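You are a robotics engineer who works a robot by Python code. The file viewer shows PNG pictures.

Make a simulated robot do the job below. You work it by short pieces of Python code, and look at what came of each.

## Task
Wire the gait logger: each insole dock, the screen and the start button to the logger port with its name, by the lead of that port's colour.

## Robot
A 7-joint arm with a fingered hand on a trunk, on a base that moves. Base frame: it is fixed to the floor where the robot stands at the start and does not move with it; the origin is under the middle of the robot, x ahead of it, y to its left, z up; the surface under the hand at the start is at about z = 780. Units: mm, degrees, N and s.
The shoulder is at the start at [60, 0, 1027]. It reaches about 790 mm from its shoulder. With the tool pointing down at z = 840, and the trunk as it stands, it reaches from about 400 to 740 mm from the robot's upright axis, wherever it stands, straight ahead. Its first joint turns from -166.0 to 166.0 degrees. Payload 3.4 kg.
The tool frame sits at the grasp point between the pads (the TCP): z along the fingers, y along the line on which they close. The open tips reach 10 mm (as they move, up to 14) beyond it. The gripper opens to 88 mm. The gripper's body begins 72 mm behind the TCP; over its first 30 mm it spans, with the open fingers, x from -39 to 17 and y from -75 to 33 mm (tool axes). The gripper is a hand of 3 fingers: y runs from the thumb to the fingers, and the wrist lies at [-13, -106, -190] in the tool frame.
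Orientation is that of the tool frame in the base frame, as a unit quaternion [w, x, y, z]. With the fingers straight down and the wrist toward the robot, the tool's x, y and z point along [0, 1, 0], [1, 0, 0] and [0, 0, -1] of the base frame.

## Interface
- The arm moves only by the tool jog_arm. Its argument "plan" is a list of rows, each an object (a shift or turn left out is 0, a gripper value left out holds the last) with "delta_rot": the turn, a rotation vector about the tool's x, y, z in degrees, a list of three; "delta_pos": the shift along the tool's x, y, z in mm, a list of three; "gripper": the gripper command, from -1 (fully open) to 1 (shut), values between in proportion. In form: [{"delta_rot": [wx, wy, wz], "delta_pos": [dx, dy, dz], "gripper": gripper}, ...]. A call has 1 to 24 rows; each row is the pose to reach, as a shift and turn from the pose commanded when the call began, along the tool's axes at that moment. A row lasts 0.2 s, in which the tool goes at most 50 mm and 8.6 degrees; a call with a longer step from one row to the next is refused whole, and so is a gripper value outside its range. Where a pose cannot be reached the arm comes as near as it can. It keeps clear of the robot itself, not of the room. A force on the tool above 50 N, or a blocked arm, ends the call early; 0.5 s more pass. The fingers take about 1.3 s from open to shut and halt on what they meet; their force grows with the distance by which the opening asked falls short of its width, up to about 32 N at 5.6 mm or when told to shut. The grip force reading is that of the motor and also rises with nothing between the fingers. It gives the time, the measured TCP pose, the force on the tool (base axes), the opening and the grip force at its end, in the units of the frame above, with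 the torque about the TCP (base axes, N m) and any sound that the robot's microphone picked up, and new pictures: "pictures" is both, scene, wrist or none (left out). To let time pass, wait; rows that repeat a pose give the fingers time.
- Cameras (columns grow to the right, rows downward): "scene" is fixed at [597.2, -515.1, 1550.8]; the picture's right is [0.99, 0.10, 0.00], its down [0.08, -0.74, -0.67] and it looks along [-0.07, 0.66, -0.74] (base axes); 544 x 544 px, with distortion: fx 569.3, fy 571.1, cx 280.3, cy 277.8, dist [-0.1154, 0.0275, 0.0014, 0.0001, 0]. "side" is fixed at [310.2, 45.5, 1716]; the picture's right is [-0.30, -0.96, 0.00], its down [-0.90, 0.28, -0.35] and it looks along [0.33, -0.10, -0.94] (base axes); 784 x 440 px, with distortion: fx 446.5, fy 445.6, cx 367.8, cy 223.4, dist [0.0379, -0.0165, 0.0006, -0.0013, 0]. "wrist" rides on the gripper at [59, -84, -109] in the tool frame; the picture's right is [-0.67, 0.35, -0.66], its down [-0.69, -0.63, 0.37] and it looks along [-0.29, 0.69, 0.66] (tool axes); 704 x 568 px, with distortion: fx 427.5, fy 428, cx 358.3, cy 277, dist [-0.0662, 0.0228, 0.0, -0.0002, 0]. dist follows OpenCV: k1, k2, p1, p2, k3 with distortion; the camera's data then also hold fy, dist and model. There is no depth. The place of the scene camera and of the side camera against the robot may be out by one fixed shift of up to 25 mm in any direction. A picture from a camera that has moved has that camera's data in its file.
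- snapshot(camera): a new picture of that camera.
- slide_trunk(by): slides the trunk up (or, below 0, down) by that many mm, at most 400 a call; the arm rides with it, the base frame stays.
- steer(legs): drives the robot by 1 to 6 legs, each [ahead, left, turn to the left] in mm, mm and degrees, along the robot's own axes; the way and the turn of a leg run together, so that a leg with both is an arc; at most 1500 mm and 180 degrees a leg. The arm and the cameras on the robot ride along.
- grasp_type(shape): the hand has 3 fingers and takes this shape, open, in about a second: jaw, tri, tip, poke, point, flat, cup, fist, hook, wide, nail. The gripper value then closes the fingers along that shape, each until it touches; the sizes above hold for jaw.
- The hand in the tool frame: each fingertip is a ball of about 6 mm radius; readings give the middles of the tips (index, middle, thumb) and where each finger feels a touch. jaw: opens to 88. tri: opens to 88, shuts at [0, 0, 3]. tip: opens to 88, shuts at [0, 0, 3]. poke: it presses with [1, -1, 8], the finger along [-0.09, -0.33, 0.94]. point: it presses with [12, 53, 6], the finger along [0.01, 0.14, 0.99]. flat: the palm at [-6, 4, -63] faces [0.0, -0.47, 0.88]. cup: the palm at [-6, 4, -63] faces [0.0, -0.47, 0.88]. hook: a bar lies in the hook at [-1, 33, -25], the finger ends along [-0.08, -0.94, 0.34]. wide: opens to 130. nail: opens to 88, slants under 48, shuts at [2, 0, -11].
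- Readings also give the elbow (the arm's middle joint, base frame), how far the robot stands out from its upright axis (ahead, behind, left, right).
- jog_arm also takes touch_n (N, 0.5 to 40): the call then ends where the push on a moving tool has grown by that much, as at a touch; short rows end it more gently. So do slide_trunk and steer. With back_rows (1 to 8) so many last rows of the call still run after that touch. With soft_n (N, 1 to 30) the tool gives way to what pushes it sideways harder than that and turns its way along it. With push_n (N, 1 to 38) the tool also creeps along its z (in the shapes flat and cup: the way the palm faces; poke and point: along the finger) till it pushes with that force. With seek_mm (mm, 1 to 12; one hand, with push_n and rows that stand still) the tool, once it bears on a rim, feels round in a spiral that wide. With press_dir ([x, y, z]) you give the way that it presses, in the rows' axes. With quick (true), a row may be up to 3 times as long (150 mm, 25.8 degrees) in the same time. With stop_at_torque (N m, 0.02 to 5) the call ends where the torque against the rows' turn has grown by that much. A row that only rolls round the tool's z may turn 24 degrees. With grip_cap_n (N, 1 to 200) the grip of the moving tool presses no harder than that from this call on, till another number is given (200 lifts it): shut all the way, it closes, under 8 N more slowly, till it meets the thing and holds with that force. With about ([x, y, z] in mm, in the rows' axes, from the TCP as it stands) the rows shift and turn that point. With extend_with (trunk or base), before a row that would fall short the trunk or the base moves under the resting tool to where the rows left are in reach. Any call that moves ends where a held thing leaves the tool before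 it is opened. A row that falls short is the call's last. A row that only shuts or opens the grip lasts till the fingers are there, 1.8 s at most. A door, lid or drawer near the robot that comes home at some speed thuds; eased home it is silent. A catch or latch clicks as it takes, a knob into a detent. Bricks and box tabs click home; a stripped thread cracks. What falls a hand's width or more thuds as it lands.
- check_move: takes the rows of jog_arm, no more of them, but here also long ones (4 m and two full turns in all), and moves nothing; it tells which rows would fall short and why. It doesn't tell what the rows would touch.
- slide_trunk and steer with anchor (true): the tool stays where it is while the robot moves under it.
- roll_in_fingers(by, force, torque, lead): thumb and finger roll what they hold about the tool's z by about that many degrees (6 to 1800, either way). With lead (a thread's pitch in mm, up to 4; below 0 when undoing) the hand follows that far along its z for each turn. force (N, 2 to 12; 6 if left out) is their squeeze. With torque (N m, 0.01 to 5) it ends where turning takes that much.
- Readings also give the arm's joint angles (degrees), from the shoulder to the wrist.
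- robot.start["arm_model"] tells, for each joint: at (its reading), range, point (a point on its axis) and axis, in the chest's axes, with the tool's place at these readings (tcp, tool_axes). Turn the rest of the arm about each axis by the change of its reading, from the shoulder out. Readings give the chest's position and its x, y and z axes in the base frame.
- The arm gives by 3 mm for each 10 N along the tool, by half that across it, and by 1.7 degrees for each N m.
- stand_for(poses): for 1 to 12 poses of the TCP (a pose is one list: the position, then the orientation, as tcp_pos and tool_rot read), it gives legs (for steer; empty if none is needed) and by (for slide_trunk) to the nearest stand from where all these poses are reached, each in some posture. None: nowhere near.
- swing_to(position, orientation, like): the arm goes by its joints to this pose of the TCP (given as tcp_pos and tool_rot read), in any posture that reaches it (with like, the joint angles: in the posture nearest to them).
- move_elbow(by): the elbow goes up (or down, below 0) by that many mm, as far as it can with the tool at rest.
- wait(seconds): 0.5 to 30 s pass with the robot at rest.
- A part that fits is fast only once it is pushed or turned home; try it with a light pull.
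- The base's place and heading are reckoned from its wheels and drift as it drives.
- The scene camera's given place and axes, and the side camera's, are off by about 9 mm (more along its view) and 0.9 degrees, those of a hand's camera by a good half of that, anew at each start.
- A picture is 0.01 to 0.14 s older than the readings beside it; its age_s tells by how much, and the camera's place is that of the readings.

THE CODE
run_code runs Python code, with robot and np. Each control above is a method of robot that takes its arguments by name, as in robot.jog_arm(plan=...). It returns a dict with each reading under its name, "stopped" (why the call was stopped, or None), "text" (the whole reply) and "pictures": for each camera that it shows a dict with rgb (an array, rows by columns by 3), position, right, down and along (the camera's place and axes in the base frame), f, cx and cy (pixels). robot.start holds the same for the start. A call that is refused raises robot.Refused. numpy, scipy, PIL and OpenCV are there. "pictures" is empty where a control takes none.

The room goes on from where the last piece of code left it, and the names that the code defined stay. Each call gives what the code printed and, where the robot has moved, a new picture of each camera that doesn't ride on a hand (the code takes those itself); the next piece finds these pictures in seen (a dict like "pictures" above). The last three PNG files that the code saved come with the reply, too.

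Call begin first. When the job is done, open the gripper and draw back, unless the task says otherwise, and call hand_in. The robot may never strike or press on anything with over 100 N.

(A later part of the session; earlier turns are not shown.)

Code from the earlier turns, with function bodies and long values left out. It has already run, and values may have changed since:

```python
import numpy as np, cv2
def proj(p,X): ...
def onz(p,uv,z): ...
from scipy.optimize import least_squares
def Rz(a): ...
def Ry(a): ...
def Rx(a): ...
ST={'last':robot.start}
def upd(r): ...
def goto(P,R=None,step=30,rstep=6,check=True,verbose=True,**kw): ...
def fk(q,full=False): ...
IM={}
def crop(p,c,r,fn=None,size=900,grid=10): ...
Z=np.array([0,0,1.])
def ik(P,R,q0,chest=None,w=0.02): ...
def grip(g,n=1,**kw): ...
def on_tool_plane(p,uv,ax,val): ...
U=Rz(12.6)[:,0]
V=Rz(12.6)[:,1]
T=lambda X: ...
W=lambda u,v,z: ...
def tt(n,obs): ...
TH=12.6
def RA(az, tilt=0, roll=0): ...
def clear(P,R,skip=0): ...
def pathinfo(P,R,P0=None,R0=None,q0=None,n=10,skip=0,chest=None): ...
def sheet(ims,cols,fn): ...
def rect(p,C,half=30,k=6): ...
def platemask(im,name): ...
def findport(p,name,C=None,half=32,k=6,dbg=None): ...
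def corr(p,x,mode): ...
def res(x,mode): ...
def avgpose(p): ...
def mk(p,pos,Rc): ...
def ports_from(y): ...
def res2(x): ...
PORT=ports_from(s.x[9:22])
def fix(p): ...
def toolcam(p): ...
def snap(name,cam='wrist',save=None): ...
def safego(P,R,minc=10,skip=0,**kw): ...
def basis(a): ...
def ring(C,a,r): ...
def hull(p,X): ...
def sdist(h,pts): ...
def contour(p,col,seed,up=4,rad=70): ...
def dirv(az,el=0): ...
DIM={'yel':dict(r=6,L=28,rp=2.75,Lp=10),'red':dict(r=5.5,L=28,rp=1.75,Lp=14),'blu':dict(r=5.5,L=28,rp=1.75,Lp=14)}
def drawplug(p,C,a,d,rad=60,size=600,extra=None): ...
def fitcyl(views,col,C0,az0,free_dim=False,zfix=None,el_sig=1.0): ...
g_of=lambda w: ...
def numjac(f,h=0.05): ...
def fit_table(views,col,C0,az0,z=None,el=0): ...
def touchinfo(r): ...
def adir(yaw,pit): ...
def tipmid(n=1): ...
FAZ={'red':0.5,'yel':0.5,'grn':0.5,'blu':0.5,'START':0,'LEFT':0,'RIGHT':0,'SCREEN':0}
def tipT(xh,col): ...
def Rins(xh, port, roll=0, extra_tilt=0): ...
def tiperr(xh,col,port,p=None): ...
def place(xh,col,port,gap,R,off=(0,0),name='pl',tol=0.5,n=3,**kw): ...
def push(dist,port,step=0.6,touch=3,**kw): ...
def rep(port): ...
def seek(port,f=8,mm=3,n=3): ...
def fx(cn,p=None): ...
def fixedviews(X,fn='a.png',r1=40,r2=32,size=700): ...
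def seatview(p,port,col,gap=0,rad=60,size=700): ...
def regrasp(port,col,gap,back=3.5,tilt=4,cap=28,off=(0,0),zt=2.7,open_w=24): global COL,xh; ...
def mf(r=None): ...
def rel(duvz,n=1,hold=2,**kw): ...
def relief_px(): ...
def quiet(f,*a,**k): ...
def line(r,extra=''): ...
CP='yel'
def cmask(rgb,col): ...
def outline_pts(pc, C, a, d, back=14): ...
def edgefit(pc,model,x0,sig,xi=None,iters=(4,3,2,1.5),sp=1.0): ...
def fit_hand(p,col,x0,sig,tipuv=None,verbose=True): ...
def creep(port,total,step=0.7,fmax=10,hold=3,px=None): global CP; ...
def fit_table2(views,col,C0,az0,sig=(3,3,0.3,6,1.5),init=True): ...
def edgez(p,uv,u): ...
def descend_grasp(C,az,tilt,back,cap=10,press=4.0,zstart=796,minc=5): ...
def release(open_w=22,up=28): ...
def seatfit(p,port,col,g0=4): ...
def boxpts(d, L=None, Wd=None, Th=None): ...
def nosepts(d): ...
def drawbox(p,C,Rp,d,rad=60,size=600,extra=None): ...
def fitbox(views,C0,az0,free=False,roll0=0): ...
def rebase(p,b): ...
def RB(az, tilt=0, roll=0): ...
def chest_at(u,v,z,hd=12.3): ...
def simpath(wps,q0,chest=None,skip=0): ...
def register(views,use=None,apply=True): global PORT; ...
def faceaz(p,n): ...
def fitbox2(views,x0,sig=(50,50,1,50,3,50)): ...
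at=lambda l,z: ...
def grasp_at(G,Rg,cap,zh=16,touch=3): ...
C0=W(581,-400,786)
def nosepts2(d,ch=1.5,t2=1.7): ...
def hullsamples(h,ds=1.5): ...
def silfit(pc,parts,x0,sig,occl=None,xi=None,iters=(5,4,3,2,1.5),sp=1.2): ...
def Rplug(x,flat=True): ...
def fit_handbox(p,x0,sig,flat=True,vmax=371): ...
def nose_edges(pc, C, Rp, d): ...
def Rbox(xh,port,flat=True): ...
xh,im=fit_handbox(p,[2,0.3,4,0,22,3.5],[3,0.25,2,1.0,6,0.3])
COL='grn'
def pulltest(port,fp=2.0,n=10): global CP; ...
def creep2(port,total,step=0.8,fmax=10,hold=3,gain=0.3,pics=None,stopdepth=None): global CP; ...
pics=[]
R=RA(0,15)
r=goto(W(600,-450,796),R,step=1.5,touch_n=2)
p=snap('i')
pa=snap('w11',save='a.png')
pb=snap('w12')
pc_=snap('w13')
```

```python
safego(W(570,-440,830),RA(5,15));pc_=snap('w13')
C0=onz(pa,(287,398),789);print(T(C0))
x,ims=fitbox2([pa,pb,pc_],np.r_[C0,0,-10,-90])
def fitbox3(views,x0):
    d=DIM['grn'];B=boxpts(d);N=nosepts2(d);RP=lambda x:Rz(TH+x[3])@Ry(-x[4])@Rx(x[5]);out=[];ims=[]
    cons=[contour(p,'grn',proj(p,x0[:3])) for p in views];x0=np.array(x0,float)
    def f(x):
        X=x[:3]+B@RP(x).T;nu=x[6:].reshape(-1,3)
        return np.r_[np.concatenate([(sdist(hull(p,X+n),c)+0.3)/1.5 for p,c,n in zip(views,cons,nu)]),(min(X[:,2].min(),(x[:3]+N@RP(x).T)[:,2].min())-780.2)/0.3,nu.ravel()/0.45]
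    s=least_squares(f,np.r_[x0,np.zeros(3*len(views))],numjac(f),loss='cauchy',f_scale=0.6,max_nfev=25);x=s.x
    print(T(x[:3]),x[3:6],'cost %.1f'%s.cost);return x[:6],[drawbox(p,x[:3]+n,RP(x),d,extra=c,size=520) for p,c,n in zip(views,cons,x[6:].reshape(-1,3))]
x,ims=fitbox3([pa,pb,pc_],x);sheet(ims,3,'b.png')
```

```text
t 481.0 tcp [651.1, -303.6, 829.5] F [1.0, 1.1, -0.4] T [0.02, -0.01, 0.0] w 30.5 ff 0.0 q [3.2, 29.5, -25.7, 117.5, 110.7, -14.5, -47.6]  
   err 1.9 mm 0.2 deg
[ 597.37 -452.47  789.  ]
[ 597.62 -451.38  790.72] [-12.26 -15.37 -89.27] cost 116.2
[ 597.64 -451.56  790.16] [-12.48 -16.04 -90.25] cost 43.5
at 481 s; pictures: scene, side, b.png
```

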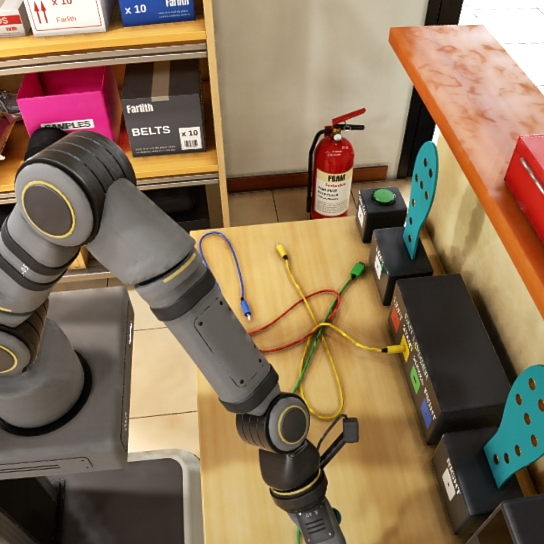

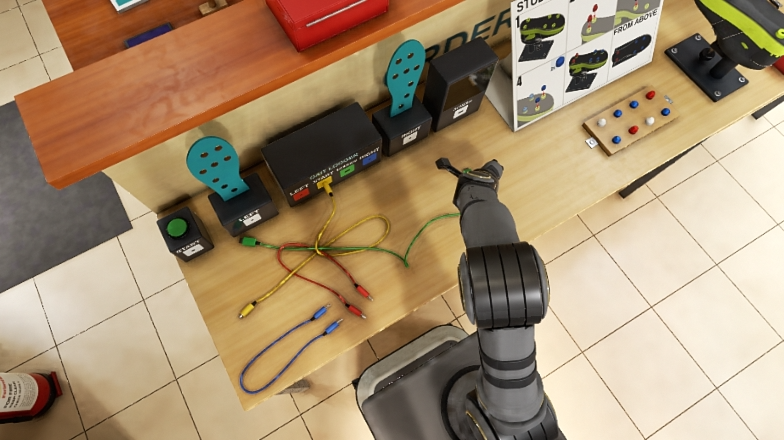

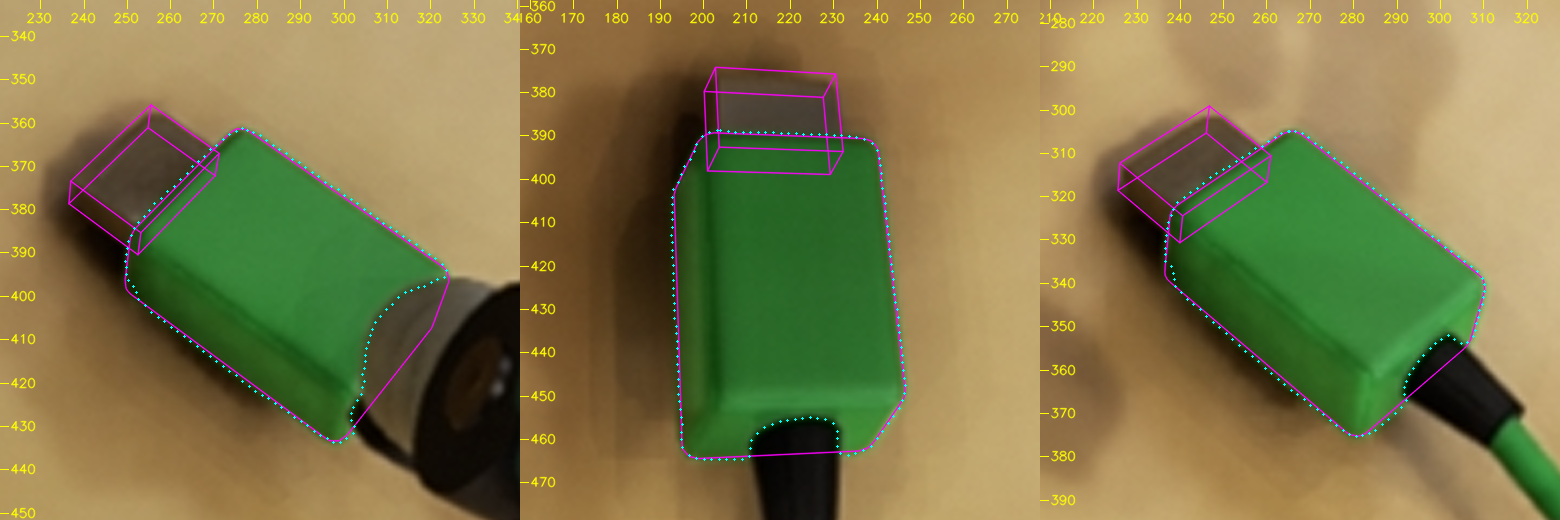

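```python
C=x[:3].copy();az=x[3];a=dirv(az,x[4]);Rg=RA(az,2.5)
G=C-a*2.5+Z*0.0-Rg@np.array([0,0,2.7]);print(T(G),clear(G,Rg,skip=3))
grasp_at(G,Rg,12)
rel((0,0,30),n=5,hold=1)
p=snap('g5');print(ST['last']['fingertips'])
xh,im=fit_handbox(p,[2.4,tipmid(),3.5,0,18.5,0],[3,0.35,2,1.2,6,1.5]);sheet([im],1,'a.png');nose_edges(toolcam(p),xh[:3],Rplug(xh),DIM['grn'])
```

```text
[ 595.18 -451.01  793.55] (np.float64(30.8), 'table', 4)
at [ 0.51  0.62 -0.35] None
grip 1 w 14.6 ff 12.0 [[4.8, 12.7, 3.4], [-9.7, 12.4, 2.7], [0.6, -14.4, 2.5]] F [-0.3, 0.3, -0.4] 
    touch: [[5.0, 8.5, 2.5], [-9.0, 7.7, 3.3], [0.3, -9.9, 2.3]]
[ 0  0 30] tcp [ 596.14 -449.78  822.9 ] F [-0.21  0.46  0.  ] T [-0.02 -0.01 -0.01] w 14.3 
    touch: [[4.7, 8.3, 3.0], [-8.3, 8.2, 2.6], [0.0, -10.1, 1.9]]
[[4.8, 12.7, 3.4], [-9.1, 12.5, 3.1], [0.6, -14.4, 2.5]]
centre [ 3.44 -1.39  1.97] yaw,pitch,roll [ 0.31 20.22  0.32] tip [24.7  -1.27  9.8 ] n 142 med 0.25 sg [0.19 0.35 0.47 0.89 1.32 1.5 ]
 edges [(np.float64(-6.85), np.float64(0.7)), (np.float64(-6.2), np.float64(10.5)), (np.float64(-5.5), np.float64(0.6)), (np.float64(-3.45), np.float64(8.2)), (np.float64(0.75), np.float64(0.5)), (np.float64(5.1), np.float64(1.0)), (np.float64(5.7), np.float64(7.9)), (np.float64(6.2), np.float64(10.7)), (np.float64(6.75), np.float64(0.7))]
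 model [-6.23, -3.97, 3.71, 6.09] view angle from wide normal 33.6
at 488 s; pictures: scene, side, a.png
```

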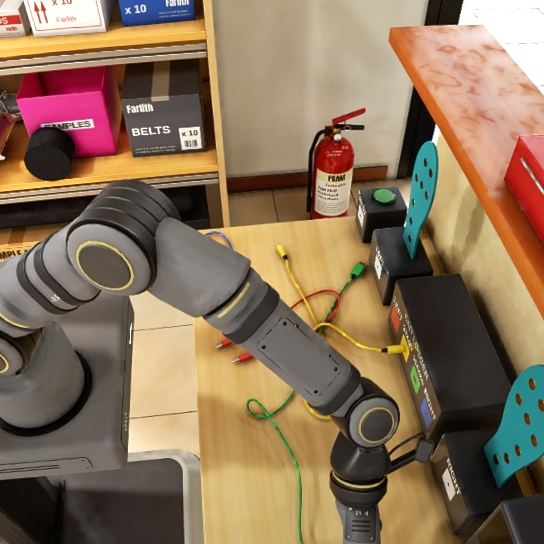

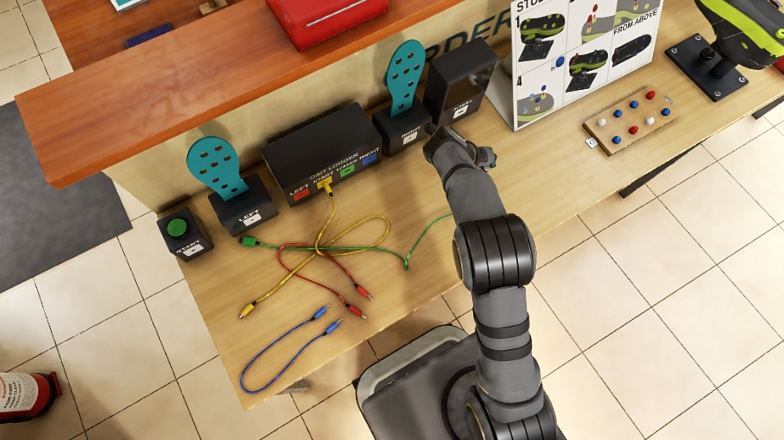

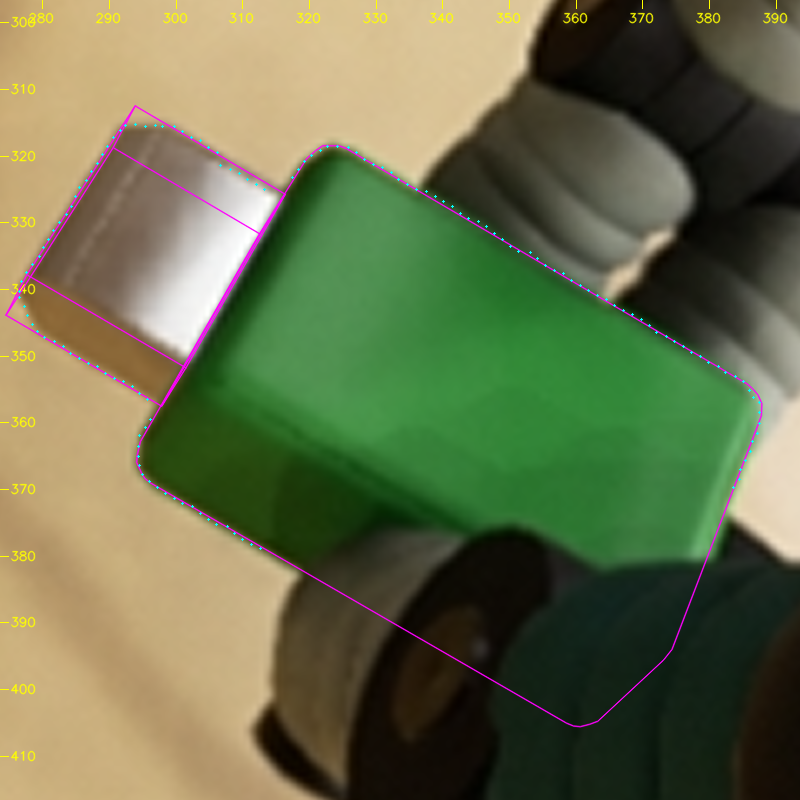

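```python
DIM['grn'].update(tp=4.5)
def creep2(port,total,step=0.8,fmax=10,hold=3,gain=0.3,pics=None,stopdepth=None,dw=2.2):
    global CP;CP=port;done=0;lat=np.zeros(2);w0=ST['last']['gripper_width']
    while done<total:
        d=T(dirv(FAZ[port]))*step+np.r_[0,lat];r=quiet(rel,tuple(d),n=1,hold=hold);done+=step;line(r,T(np.array(r['torque'])))
        f=mf(r);lat=np.clip(np.sign(f[1:])*np.maximum(np.abs(f[1:])-0.35,0)*gain,-0.4,0.4)
        if pics is not None:
            p=snap('i');im=crop(p,(310,340),50,None,size=330,grid=0);cv2.putText(im,'%.1f N'%-f[0],(5,25),0,0.8,(255,255,255),2);pics.append(im)
        if abs(r['gripper_width']-w0)>dw: print('WIDTH CHANGED');break
        if r['stopped'] or f[0]<-fmax or (stopdepth and tiperr(xh,COL,port)[0]>stopdepth):break
    return r
FP=[2.4,-1.0,3,0,18.5,0];FS=[3,0.3,2,1.0,6,0.3]
xh,im=fit_handbox(p,FP,FS);Ri=Rbox(xh,'SCREEN')
safego(PORT['SCREEN']-U*60-Ri@tipT(xh,'grn')+Z*5,Ri,step=20)
p=place(xh,'grn','SCREEN',35,Ri,n=1);f=findport(p,'SCREEN');print(f and T(f['X'])-T(PORT['SCREEN']))
xh,im=fit_handbox(p,FP,FS);Ri=Rbox(xh,'SCREEN');nose_edges(toolcam(p),xh[:3],Rplug(xh),DIM['grn'])
p=place(xh,'grn','SCREEN',10,Ri,step=10,n=2,off=(0.2,0.2));f=findport(p,'SCREEN');print(f and T(f['X'])-T(PORT['SCREEN']))
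p=place(xh,'grn','SCREEN',2,Ri,step=4,tol=0.45,off=(0.2,0.2),n=4)
pics=[];r=creep2('SCREEN',12,step=0.8,fmax=6.5,pics=pics);sheet(pics[-12:],4,'a.png')
```

```text
centre [ 3.38 -1.26  2.13] yaw,pitch,roll [ 0.41 20.27  0.03] tip [24.63 -1.11  9.98] n 143 med 0.26 sg [0.17 0.31 0.4  0.89 1.3  0.3 ]
t 489.8 tcp [742.0, -358.4, 830.4] F [0.3, -0.1, 0.7] T [-0.01, 0.01, 0.0] w 14.3 ff 12.1 q [19.9, 43.3, -13.7, 91.4, 128.6, -18.4, -65.9]  
   err 2.1 mm 0.1 deg
  tip off (u,v,z) [ 1.13 -0.09  0.86] rot off 0.3
[0.   1.74 2.2 ]
centre [ 3.72 -1.13  2.23] yaw,pitch,roll [ 3.3  20.39  0.04] tip [24.92  0.1  10.12] n 143 med 0.25 sg [0.15 0.25 0.33 1.21 1.62 0.31]
 edges [(np.float64(-8.8), np.float64(0.8)), (np.float64(-8.0), np.float64(0.5)), (np.float64(-6.85), np.float64(0.5)), (np.float64(-6.2), np.float64(9.0)), (np.float64(-5.55), np.float64(0.8)), (np.float64(-4.8), np.float64(0.5)), (np.float64(-3.35), np.float64(15.1)), (np.float64(-2.6), np.float64(0.9)), (np.float64(-0.8), np.float64(0.6)), (np.float64(0.15), np.float64(0.7)), (np.float64(1.5), np.float64(0.9)), (np.float64(2.1), np.float64(0.7)), (np.float64(3.25), np.float64(0.6)), (np.float64(3.75), np.float64(0.6)), (np.float64(4.6), np.float64(0.8)), (np.float64(5.15), np.float64(0.5)), (np.float64(5.7), np.float64(9.0)), (np.float64(6.2), np.float64(6.5))]
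 model [-6.3, -3.89, 3.63, 6.18] view angle from wide normal 33.6
  tip off (u,v,z) [ 1.68 -0.83 -0.28] rot off 0.4
  tip off (u,v,z) [ 0.02  0.2  -0.01] rot off 0.5
None
  tip off (u,v,z) [-0.36  0.33 -0.43] rot off 0.2
  tip off (u,v,z) [-0.22  0.5  -0.18] rot off 0.2
  tip off (u,v,z) [-0.23  0.4   0.07] rot off 0.2
tip [-1.62 -0.37  0.75] F [ 0.06  0.1  -0.29] w 14.8 [ 0.   -0.04  0.01] 
tip [-1.13 -0.48 -0.65] F [-0.27  0.33 -0.25] w 15.0 [ 0.01  0.01 -0.02] 
tip [1.04 0.06 0.05] F [ 0.31  0.1  -0.06] w 15.0 [-0.04 -0.02  0.02] 
tip [0.94 0.09 0.15] F [-0.01 -0.05 -0.31] w 13.5 [-0.03 -0.01  0.  ] 
tip [ 1.43 -0.01  0.21] F [-1.39  0.14 -0.38] w 13.5 [-0.01  0.    0.01] 
tip [ 1.21 -0.95 -0.05] F [-1.53 -0.02 -0.09] w 13.5 [ 0.01  0.01 -0.05] 
tip [ 1.74 -0.86 -0.5 ] F [-2.68 -0.38 -0.51] w 13.5 [-0.01 -0.02  0.01] 
tip [ 1.66 -0.74  0.7 ] F [-3.83 -0.33 -0.48] w 13.9 [ 0.   -0.04  0.01] 
tip [ 3.56 -1.93 -0.3 ] F [-4.23 -0.61 -0.05] w 13.9 [-0.   -0.01  0.02] 
tip [ 3.76 -1.98  0.1 ] F [-5.   -0.89 -0.28] w 13.9 [-0.02  0.02  0.  ] 
tip [ 3.81 -0.01  1.18] F [-5.76 -0.71 -0.11] w 13.9 [-0.   -0.01  0.01] 
tip [ 4.17 -0.19  1.08] F [-6.79 -0.08 -0.3 ] w 13.9 [-0.02  0.02 -0.01]
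at 505 s; pictures: scene, side, a.png
```

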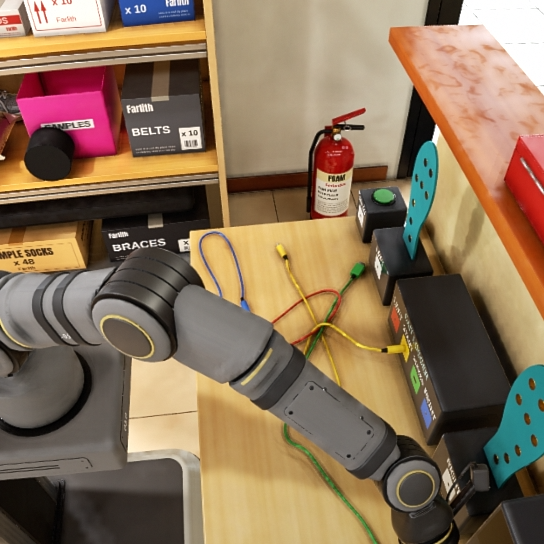

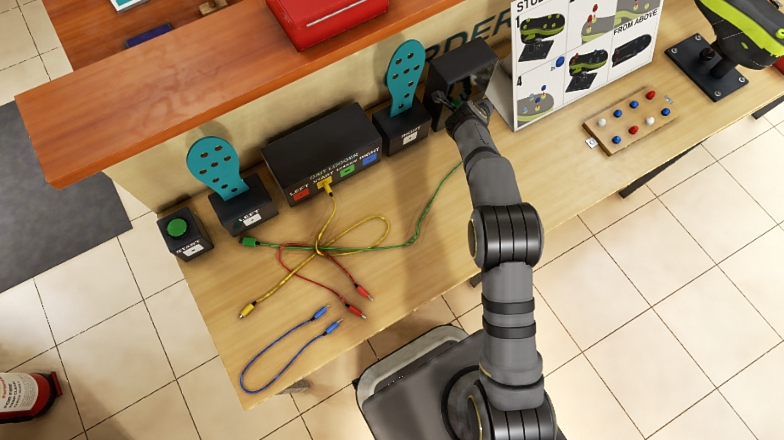

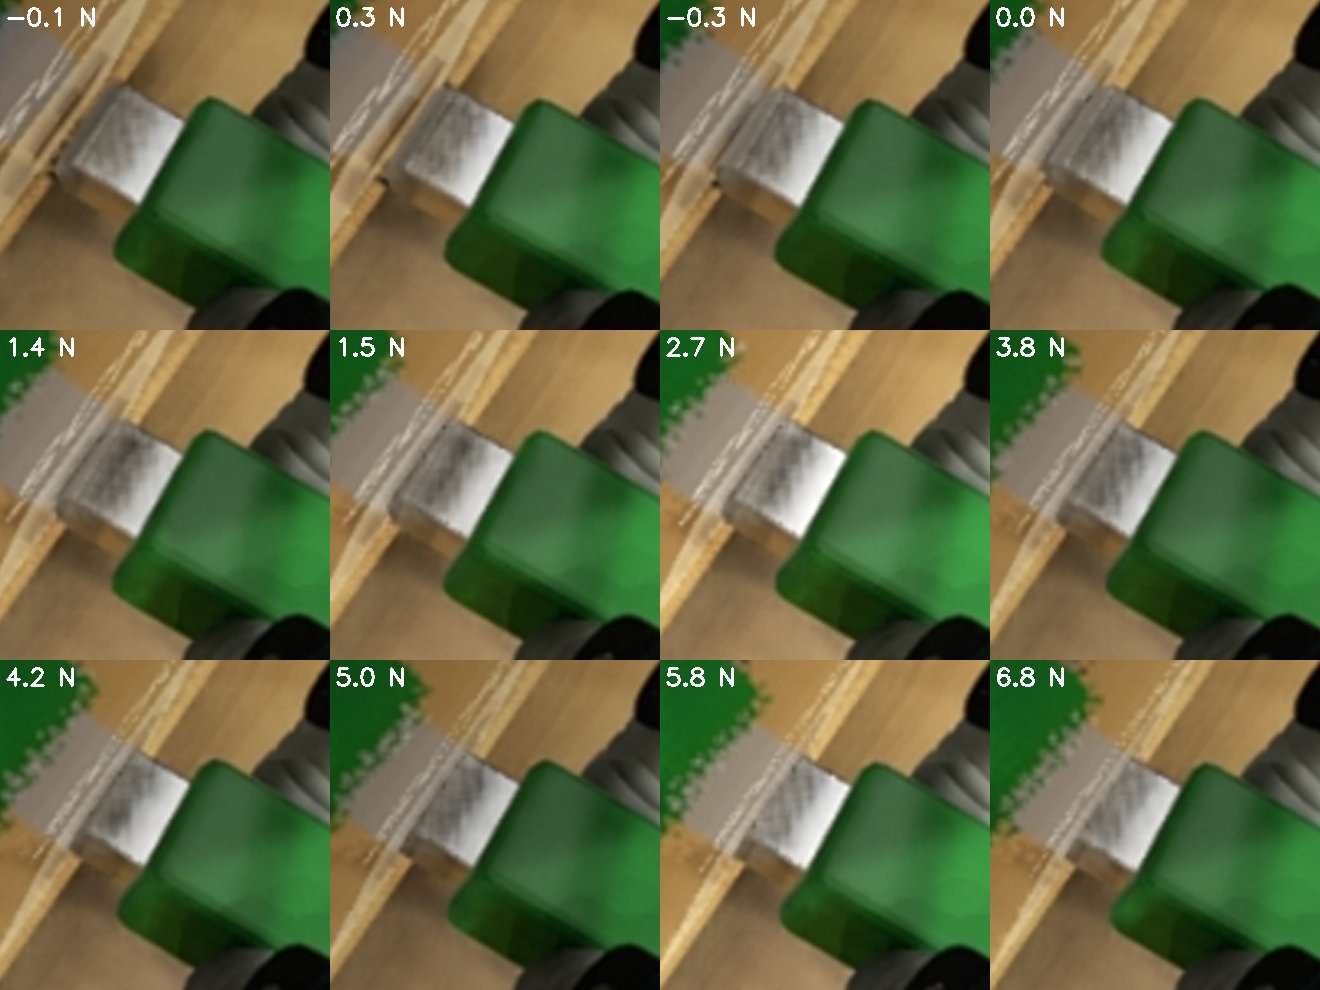

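```python
r=grip(1,grip_cap_n=20);touchinfo(r)
pics=[];r=creep2('SCREEN',8,step=0.8,fmax=11.5,pics=pics);sheet(pics[-12:],4,'a.png');touchinfo(r)
```

```text
grip 1 w 12.7 ff 19.6 [[2.8, 11.1, 2.8], [-10.2, 11.0, 2.5], [-0.1, -14.3, 1.7]] F [-6.0, 0.8, -0.3] 
    touch: [[1.9, 8.1, 3.0], [-10.3, 6.8, 3.0], [-0.4, -10.0, 2.1]]
tip [5.72 0.92 0.19] F [-5.23  1.8   0.13] w 11.8 [0.01 0.01 0.06] 
tip [ 6.78 -1.39  1.28] F [-6.66  1.05 -0.01] w 11.7 [-0.    0.04  0.03] 
tip [ 7.23 -0.26  0.48] F [-6.7   0.8  -0.43] w 11.9 [-0.03  0.04  0.05] 
tip [ 7.23 -0.26  0.48] F [-6.89  0.47  0.12] w 11.9 [0.01 0.02 0.02] 
tip [ 7.43 -0.3   0.48] F [-7.43  0.15  0.13] w 11.9 [ 0.01 -0.    0.02] 
tip [ 8.7  -1.56  1.08] F [-7.87 -3.4  -0.12] w 11.5 [ 0.01 -0.   -0.07] 
tip [ 8.82 -0.51 -1.12] F [-9.52 -0.54  0.1 ] w 12.2 [-0.01  0.01  0.04] 
tip [10.51 -0.64  0.92] F [-10.66   1.08   0.45] w 11.5 [-0.05  0.05  0.04] 
tip [10.51 -0.29  0.86] F [-11.26   0.57   0.6 ] w 11.5 [-0.02  0.03  0.07] 
tip [10.82 -0.26  0.81] F [-12.54   0.52   0.15] w 11.5 [-0.03  0.07 -0.01] 
    touch: [[2.4, 8.0, 3.3], [-10.6, 8.7, 3.4], [-1.4, -9.4, 2.3]]
at 515 s; pictures: scene, side, a.png
```

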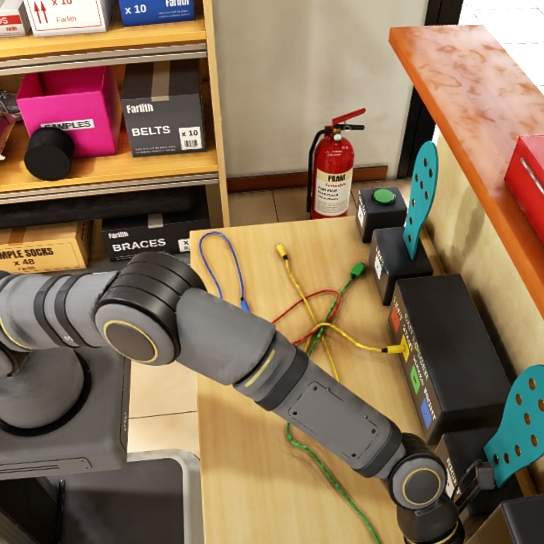

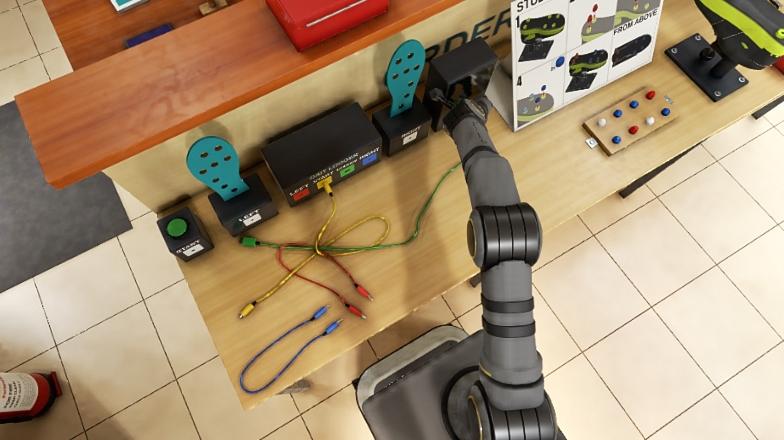

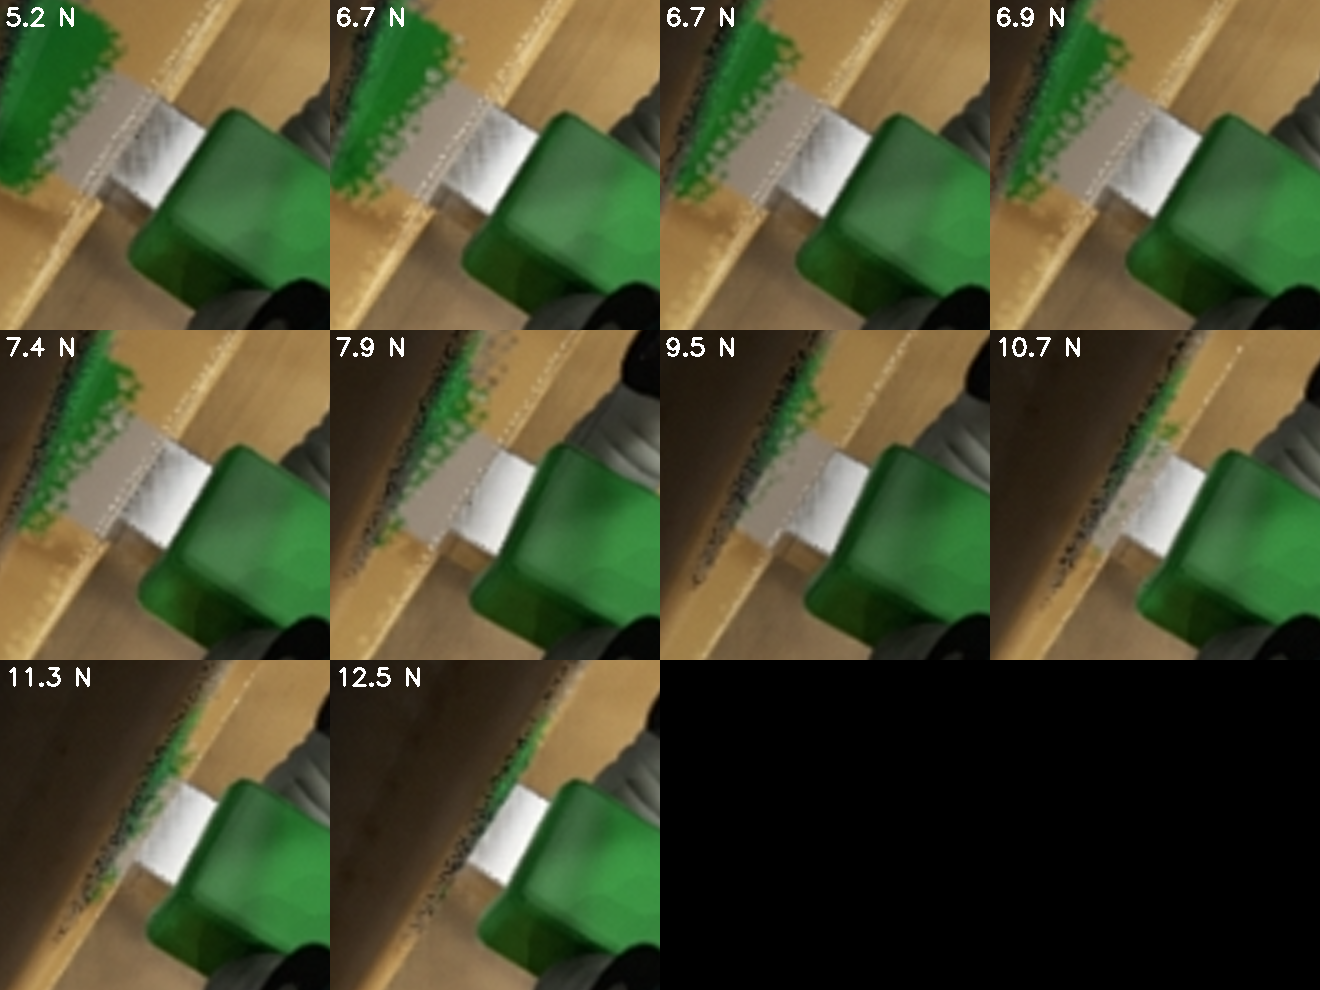

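```python
ok=pulltest('SCREEN',2.0,12);print(ok)
p=snap('i');crop(p,(300,330),80,'a.png',size=700)
```

```text
tip [ 9.83 -0.5  -0.54] F [-10.62   1.46   0.24] w 11.4  
tip [8.9  1.78 1.23] F [-6.82  1.19  0.13] w 11.3  
tip [8.43 2.04 1.22] F [-2.62  1.31  0.19] w 11.3  
tip [ 7.75  0.35 -0.21] F [-0.18  0.77  0.29] w 11.8  
tip [ 7.85  0.33 -0.21] F [2.37 0.75 0.83] w 11.8  
True
at 520 s; pictures: scene, side, a.png
```

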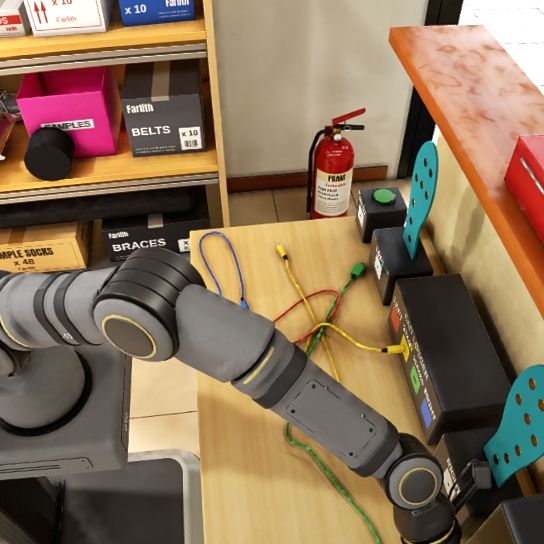

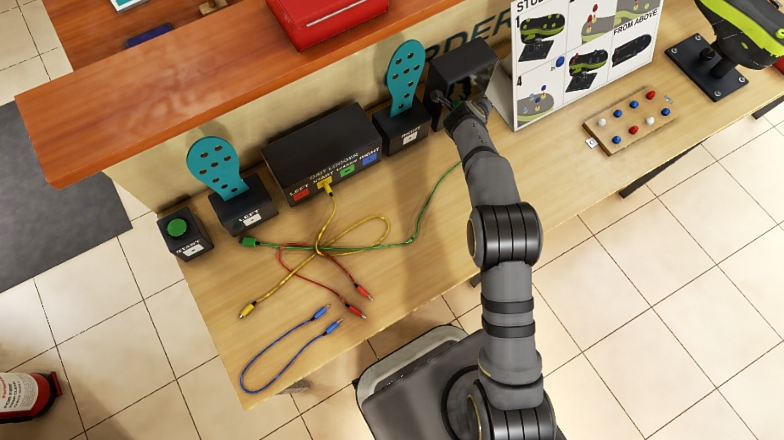

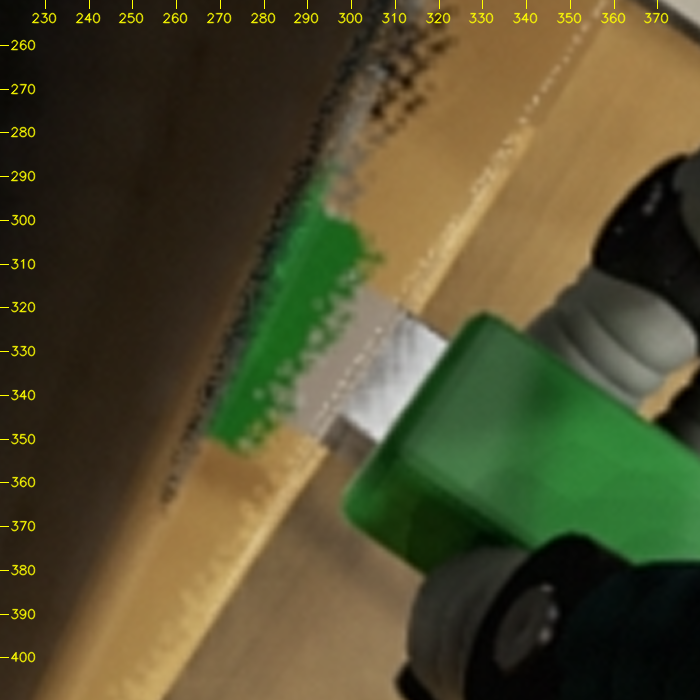

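```python
def pushhome(port,col,gap,fmax=22,tilt=25,maxtravel=20,off=(0,0)):
    d=DIM[col];n=dirv(FAZ[port]);Rt=RA(FAZ[port],tilt)
    Bc=PORT[port]-n*(d['L']+gap+7.5)+V*(0.0+off[0])+Z*(0.0+off[1]);P=Bc-Rt@np.array([0.5,0,3.2])
    if ST['last']['shape']!='tip':
        goto(P+Z*48-U*8,Rt,verbose=False)
        upd(robot.grasp_type(shape='tip'))
    grip(g_of(20),grip_cap_n=10)
    goto(P+Z*22,Rt,verbose=False);goto(P,Rt,step=5,verbose=False)
    p=snap('ph');e=p['tcp']-P;print('off',T(e))
    if np.linalg.norm(T(e)[1:])>0.6: upd(robot.jog_arm(plan=[dict(delta_pos=(p['Rt'].T@(-0.8*e)).tolist())]*2))
    r=grip(1,grip_cap_n=10);touchinfo(r)
    return pushon(port,fmax,maxtravel)
def pushon(port,fmax,maxtravel):
    ims=[];done=0;lat=np.zeros(2)
    while done<maxtravel:
        r=quiet(rel,tuple(T(dirv(FAZ[port]))*1.5+np.r_[0,lat]),n=2,hold=3);done+=1.5;p=snap('k6');f=mf(r)
        lat=np.clip(np.sign(f[1:])*np.maximum(np.abs(f[1:])-0.8,0)*0.15,-0.3,0.3)
        print(T(p['tcp'])-T(PORT[port]),f,r['gripper_width'],r['stopped'] or '')
        im=crop(p,proj(p,PORT[port]-U*10),45,None,size=330,grid=0);cv2.putText(im,'%.0f N'%-f[0],(5,25),0,0.8,(255,255,255),2);ims.append(im)
        if r['stopped'] or f[0]<-fmax or abs(f[2])>5 or abs(f[1])>5:break
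    sheet(ims[-12:],4,'a.png');touchinfo(r)
def unload():
    for i in range(8):
        f=mf()[0]
        if f>-2.5:break
        quiet(rel,(max(-4,f*0.45),0,0),n=3,hold=2)
    grip(g_of(22));rel((-3,0,30),n=4,hold=0)
release(open_w=28)
pushhome('SCREEN','grn',4.3,fmax=21)
```

```text
grip 0.36 w 27.6 ff 0.0 [[4.6, 20.1, 4.3], [-9.1, 20.1, 2.4], [0.4, -21.4, 2.6]] F [0.4, -0.6, 0.4] 
[-4  0 28] tcp [ 711.07 -511.84  852.8 ] F [ 0.68  0.77 -0.7 ] T [0.02 0.01 0.02] w 27.5 
grip 0.55 w 21.7 ff 0.1 [[-1.0, 15.8, 2.8], [-6.3, -2.7, -40.4], [0.6, -16.0, 3.1]] F [-0.2, -1.0, -0.3] 
off [ 1.52 -0.01 -0.56]
grip 1 w 0.8 ff 4.7 [[0.5, 8.6, 3.7], [-6.6, -2.8, -46.1], [0.7, -5.2, 3.3]] F [-1.0, -0.6, 1.3] 
    touch: [[0.2, 4.4, 4.8], -, [0.3, -0.3, 4.9]]
[-39.38  -0.49   2.03] [-2.41 -0.33  0.74] 0.2 
[-39.49  -0.06   2.04] [-4.45  0.23  0.64] 0.2 
[-38.85  -0.83   1.82] [-6.42 -1.01  0.1 ] 0.0 
[-36.58  -1.3    1.92] [-7.57 -1.52 -0.1 ] 0.0 
[-35.83  -2.25   3.48] [-7.89 -1.78  0.14] 0.0 
[-34.76  -2.73   3.26] [-10.21  -1.21   0.41] 0.0 
[-34.45  -2.26   3.17] [-12.93  -1.6   -0.02] 0.0 
[-34.36  -2.57   2.78] [-15.51  -0.77   0.18] 0.0 
[-34.59  -2.43   2.72] [-18.32  -1.33  -0.05] 0.0 
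[-33.92  -2.8    2.43] [-22.75   0.48   0.9 ] 0.0 
    touch: [[3.0, 8.8, 8.5], -, [-1.3, -0.3, 4.5]]
at 543 s; pictures: scene, side, a.png
```

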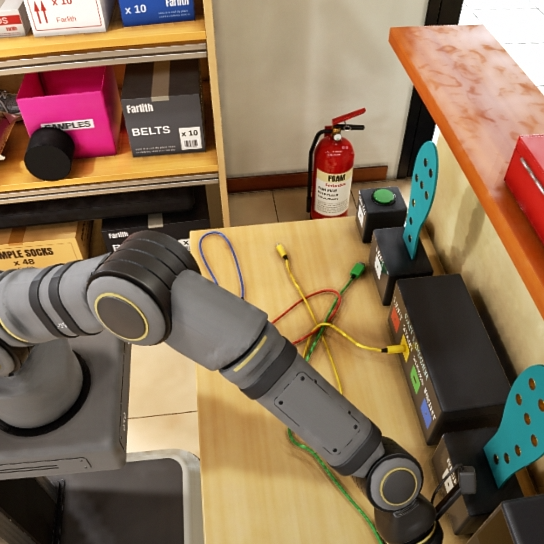

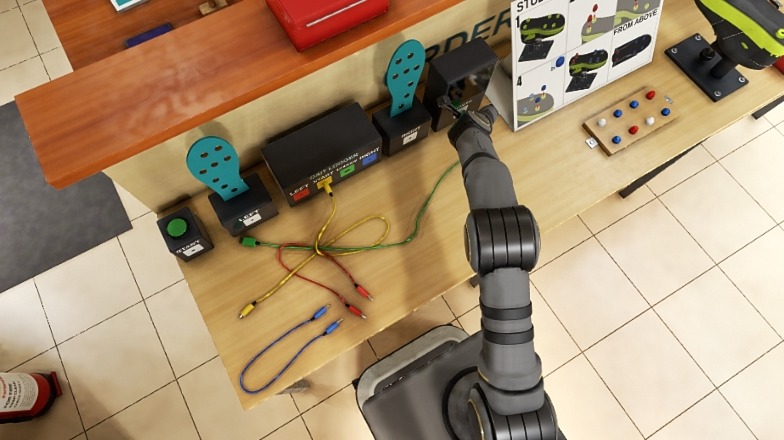

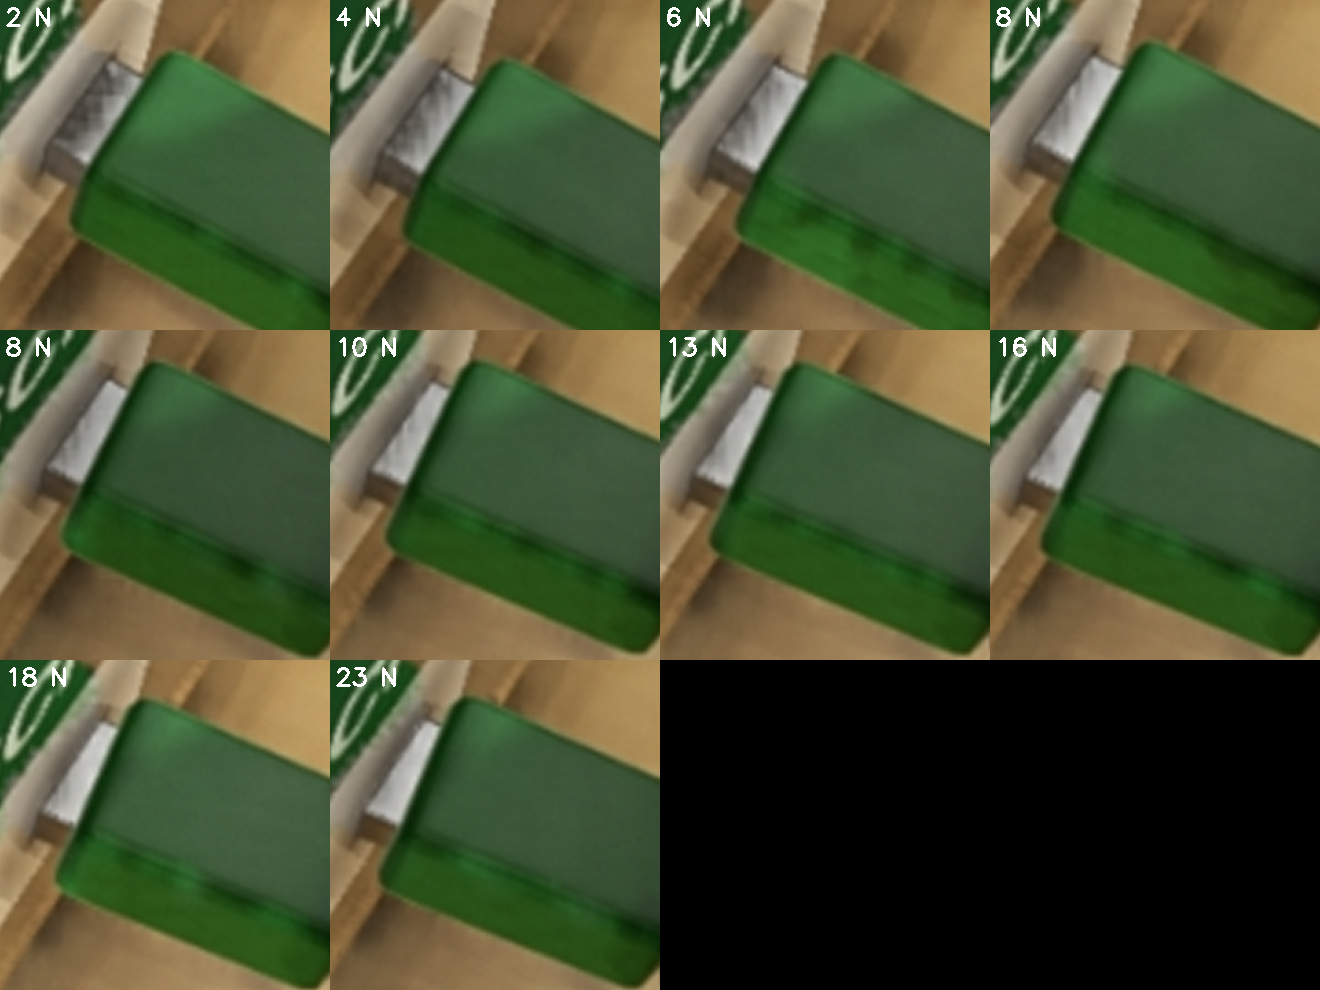

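```python
def seatbox(p,port,x0=(4,0,0,0,0)):
    d=DIM['grn'];B=boxpts(d)
    def geo(x):
        Rp=Rz(TH+FAZ[port]+x[3])@Ry(-x[4])@Rx(-90);return PORT[port]+V*x[1]+Z*x[2]-Rp[:,0]*(x[0]+d['L']/2),Rp
    con=contour(p,'grn',proj(p,PORT[port]-U*16));x0=np.array(x0,float);x=x0.copy()
    H=lambda x:hull(p,geo(x)[0]+B@geo(x)[1].T)
    for thr in(12,6,3,1.5):
        sel=con[np.abs(sdist(H(x),con))<thr]
        f=lambda x:np.r_[(sdist(H(x),sel)+0.3)/1.5,(x-x0)/[5,0.7,0.7,10,5]]
        x=least_squares(f,x,numjac(f),loss='soft_l1').x
    print(port,'gap %.1f'%x[0],'mouth',x[1:3],'yaw %.1f pitch %.1f'%(x[3],x[4]),len(sel));return x,drawbox(p,*geo(x),d,extra=sel,size=450)
ims=[seatbox(IM['k6'],'SCREEN')[1]]
for i in range(8):
    f=mf()[0]
    if f>-5:break
    quiet(rel,(max(-3,f*0.3),0,0),n=3,hold=2)
for i in range(5):
    r=rel((0,1.5,0),n=2,hold=3);p=snap('k6');x,im=seatbox(p,'SCREEN');ims.append(im)
    if x[3]<0.5 or abs(mf(r)[1])>4:break
sheet(ims,3,'a.png')
```

```text
SCREEN gap 1.9 mouth [ 0.04 -0.18] yaw 7.9 pitch 3.6 65
[0.  1.5 0. ] tcp [ 698.23 -509.69  826.5 ] F [-3.32 -1.72  0.36] T [-0.03 -0.   -0.03] w 0.0 
    touch: [[2.6, 7.7, 6.3], -, [-0.9, 0.0, 5.0]]
SCREEN gap 2.0 mouth [-0.46 -0.2 ] yaw 4.2 pitch 8.0 76
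[0.  1.5 0. ] tcp [ 698.76 -507.76  827.3 ] F [-3.2  -0.87  0.48] T [-0.02  0.01 -0.08] w 0.0 
    touch: [[2.1, 6.9, 6.1], -, [-1.5, -1.0, 4.3]]
SCREEN gap 1.8 mouth [-0.21 -0.55] yaw 2.5 pitch 9.3 75
[0.  1.5 0. ] tcp [ 697.89 -506.64  828.8 ] F [-3.86 -2.11  1.31] T [-0.    0.04 -0.07] w 0.0 
    touch: [[2.7, 8.5, 6.8], -, [-0.6, -0.1, 5.0]]
SCREEN gap 2.0 mouth [ 0.05 -0.21] yaw 0.3 pitch 6.9 73
at 551 s; pictures: scene, side, a.png
```

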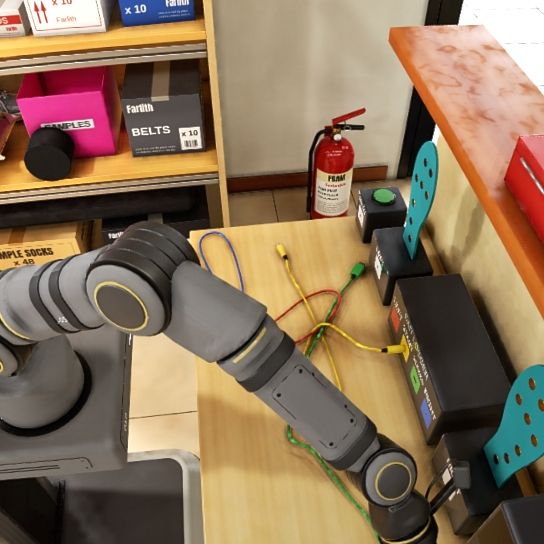

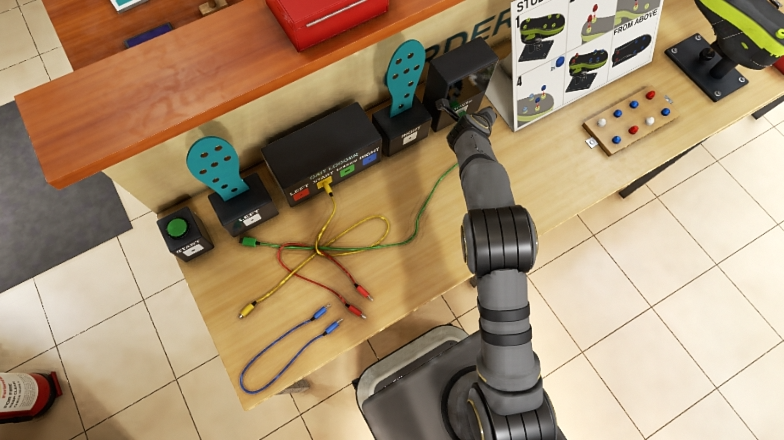

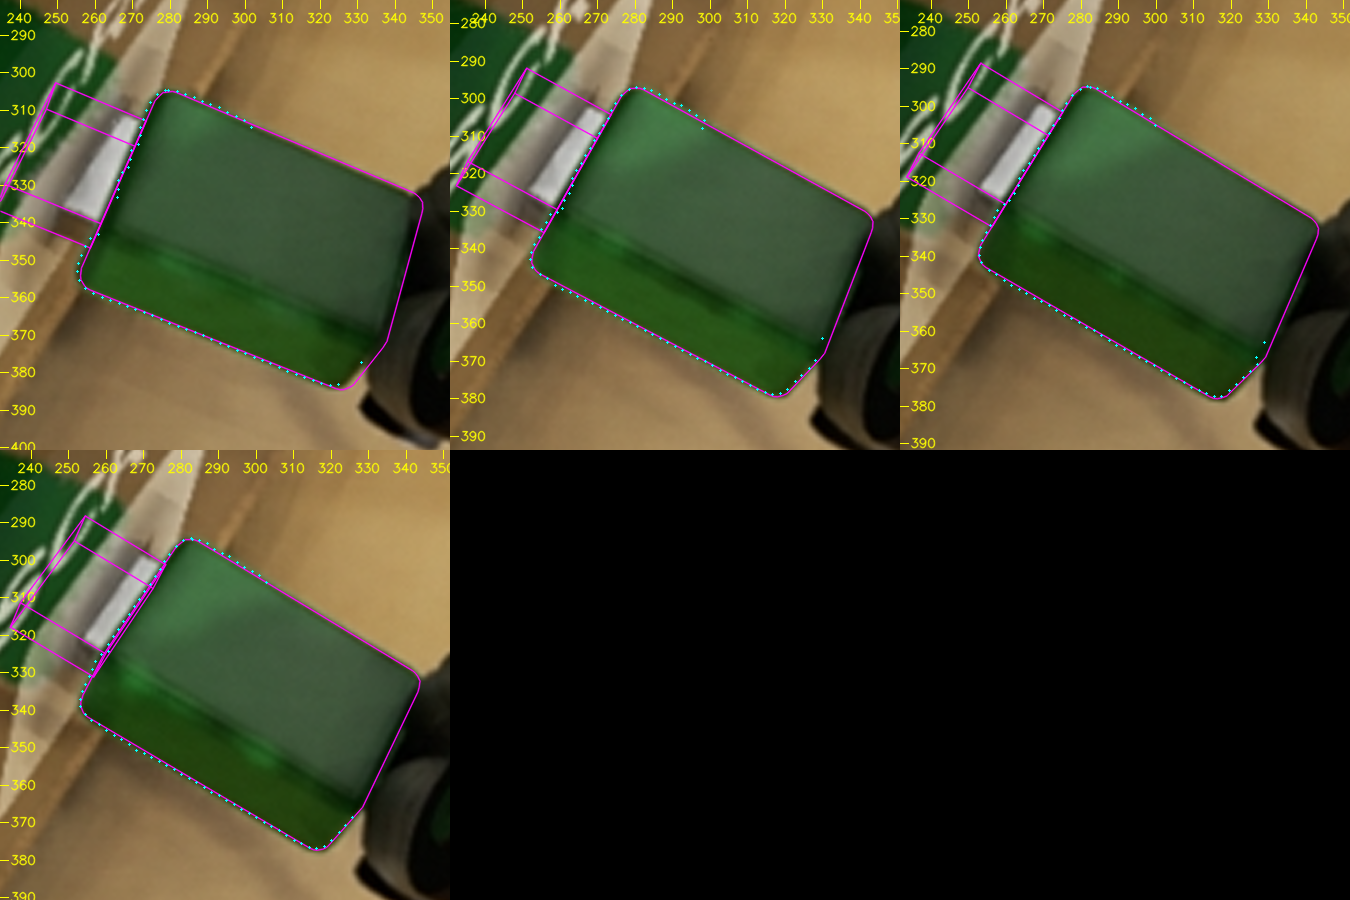

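```python
_cm2=cmask
def cmask(rgb,col):
    if col=='grn':
        f=rgb.astype(float);return ((f[...,1]>f[...,0]*1.15+4)&(f[...,1]>f[...,2]*1.25)&(f[...,1]>30)).astype(np.uint8)
    return _cm2(rgb,col)
rel((-2,0,0),n=2,hold=1)
grip(g_of(16))
p=snap('k6');x,im=seatbox(p,'SCREEN');ims=[im];print(T(p['tcp'])-T(PORT['SCREEN']))
rel((0,-2.0,-3.0),n=3,hold=1)
r=grip(1,grip_cap_n=10);touchinfo(r)
p=snap('k6');x,im=seatbox(p,'SCREEN');ims.append(im);print(T(p['tcp'])-T(PORT['SCREEN']))
sheet(ims,2,'a.png')
```

```text
[-2  0  0] tcp [ 697.46 -506.24  829.1 ] F [-2.1 -2.5  1.4] T [-0.03 -0.01 -0.07] w 0.0 
    touch: [[1.6, 6.9, 7.9], -, [-0.9, 1.5, 5.2]]
grip 0.64 w 16.5 ff 0.1 [[0.1, 15.6, 3.4], [-7.0, -2.7, -39.5], [0.2, -14.5, 3.5]] F [-0.4, -0.1, 0.8] 
SCREEN gap 2.2 mouth [-0.4  -0.94] yaw 1.3 pitch 7.1 121
[-37.35   4.47   1.37]
[ 0. -2. -3.] tcp [ 697.5  -505.63  824.8 ] F [ 0.13 -0.34  0.6 ] T [ 0.02 -0.01 -0.01] w 15.9 
grip 1 w 2.8 ff 9.3 [[0.7, 6.6, 2.7], [-7.1, -2.8, -42.7], [0.2, -7.5, 2.2]] F [-1.0, -1.2, 0.2] 
    touch: [[1.0, 3.7, 2.4], -, [0.3, -2.8, 1.5]]
SCREEN gap 2.0 mouth [-0.79 -0.27] yaw -1.9 pitch 4.9 124
[-37.83   1.48  -0.46]
at 555 s; pictures: scene, side, a.png
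```

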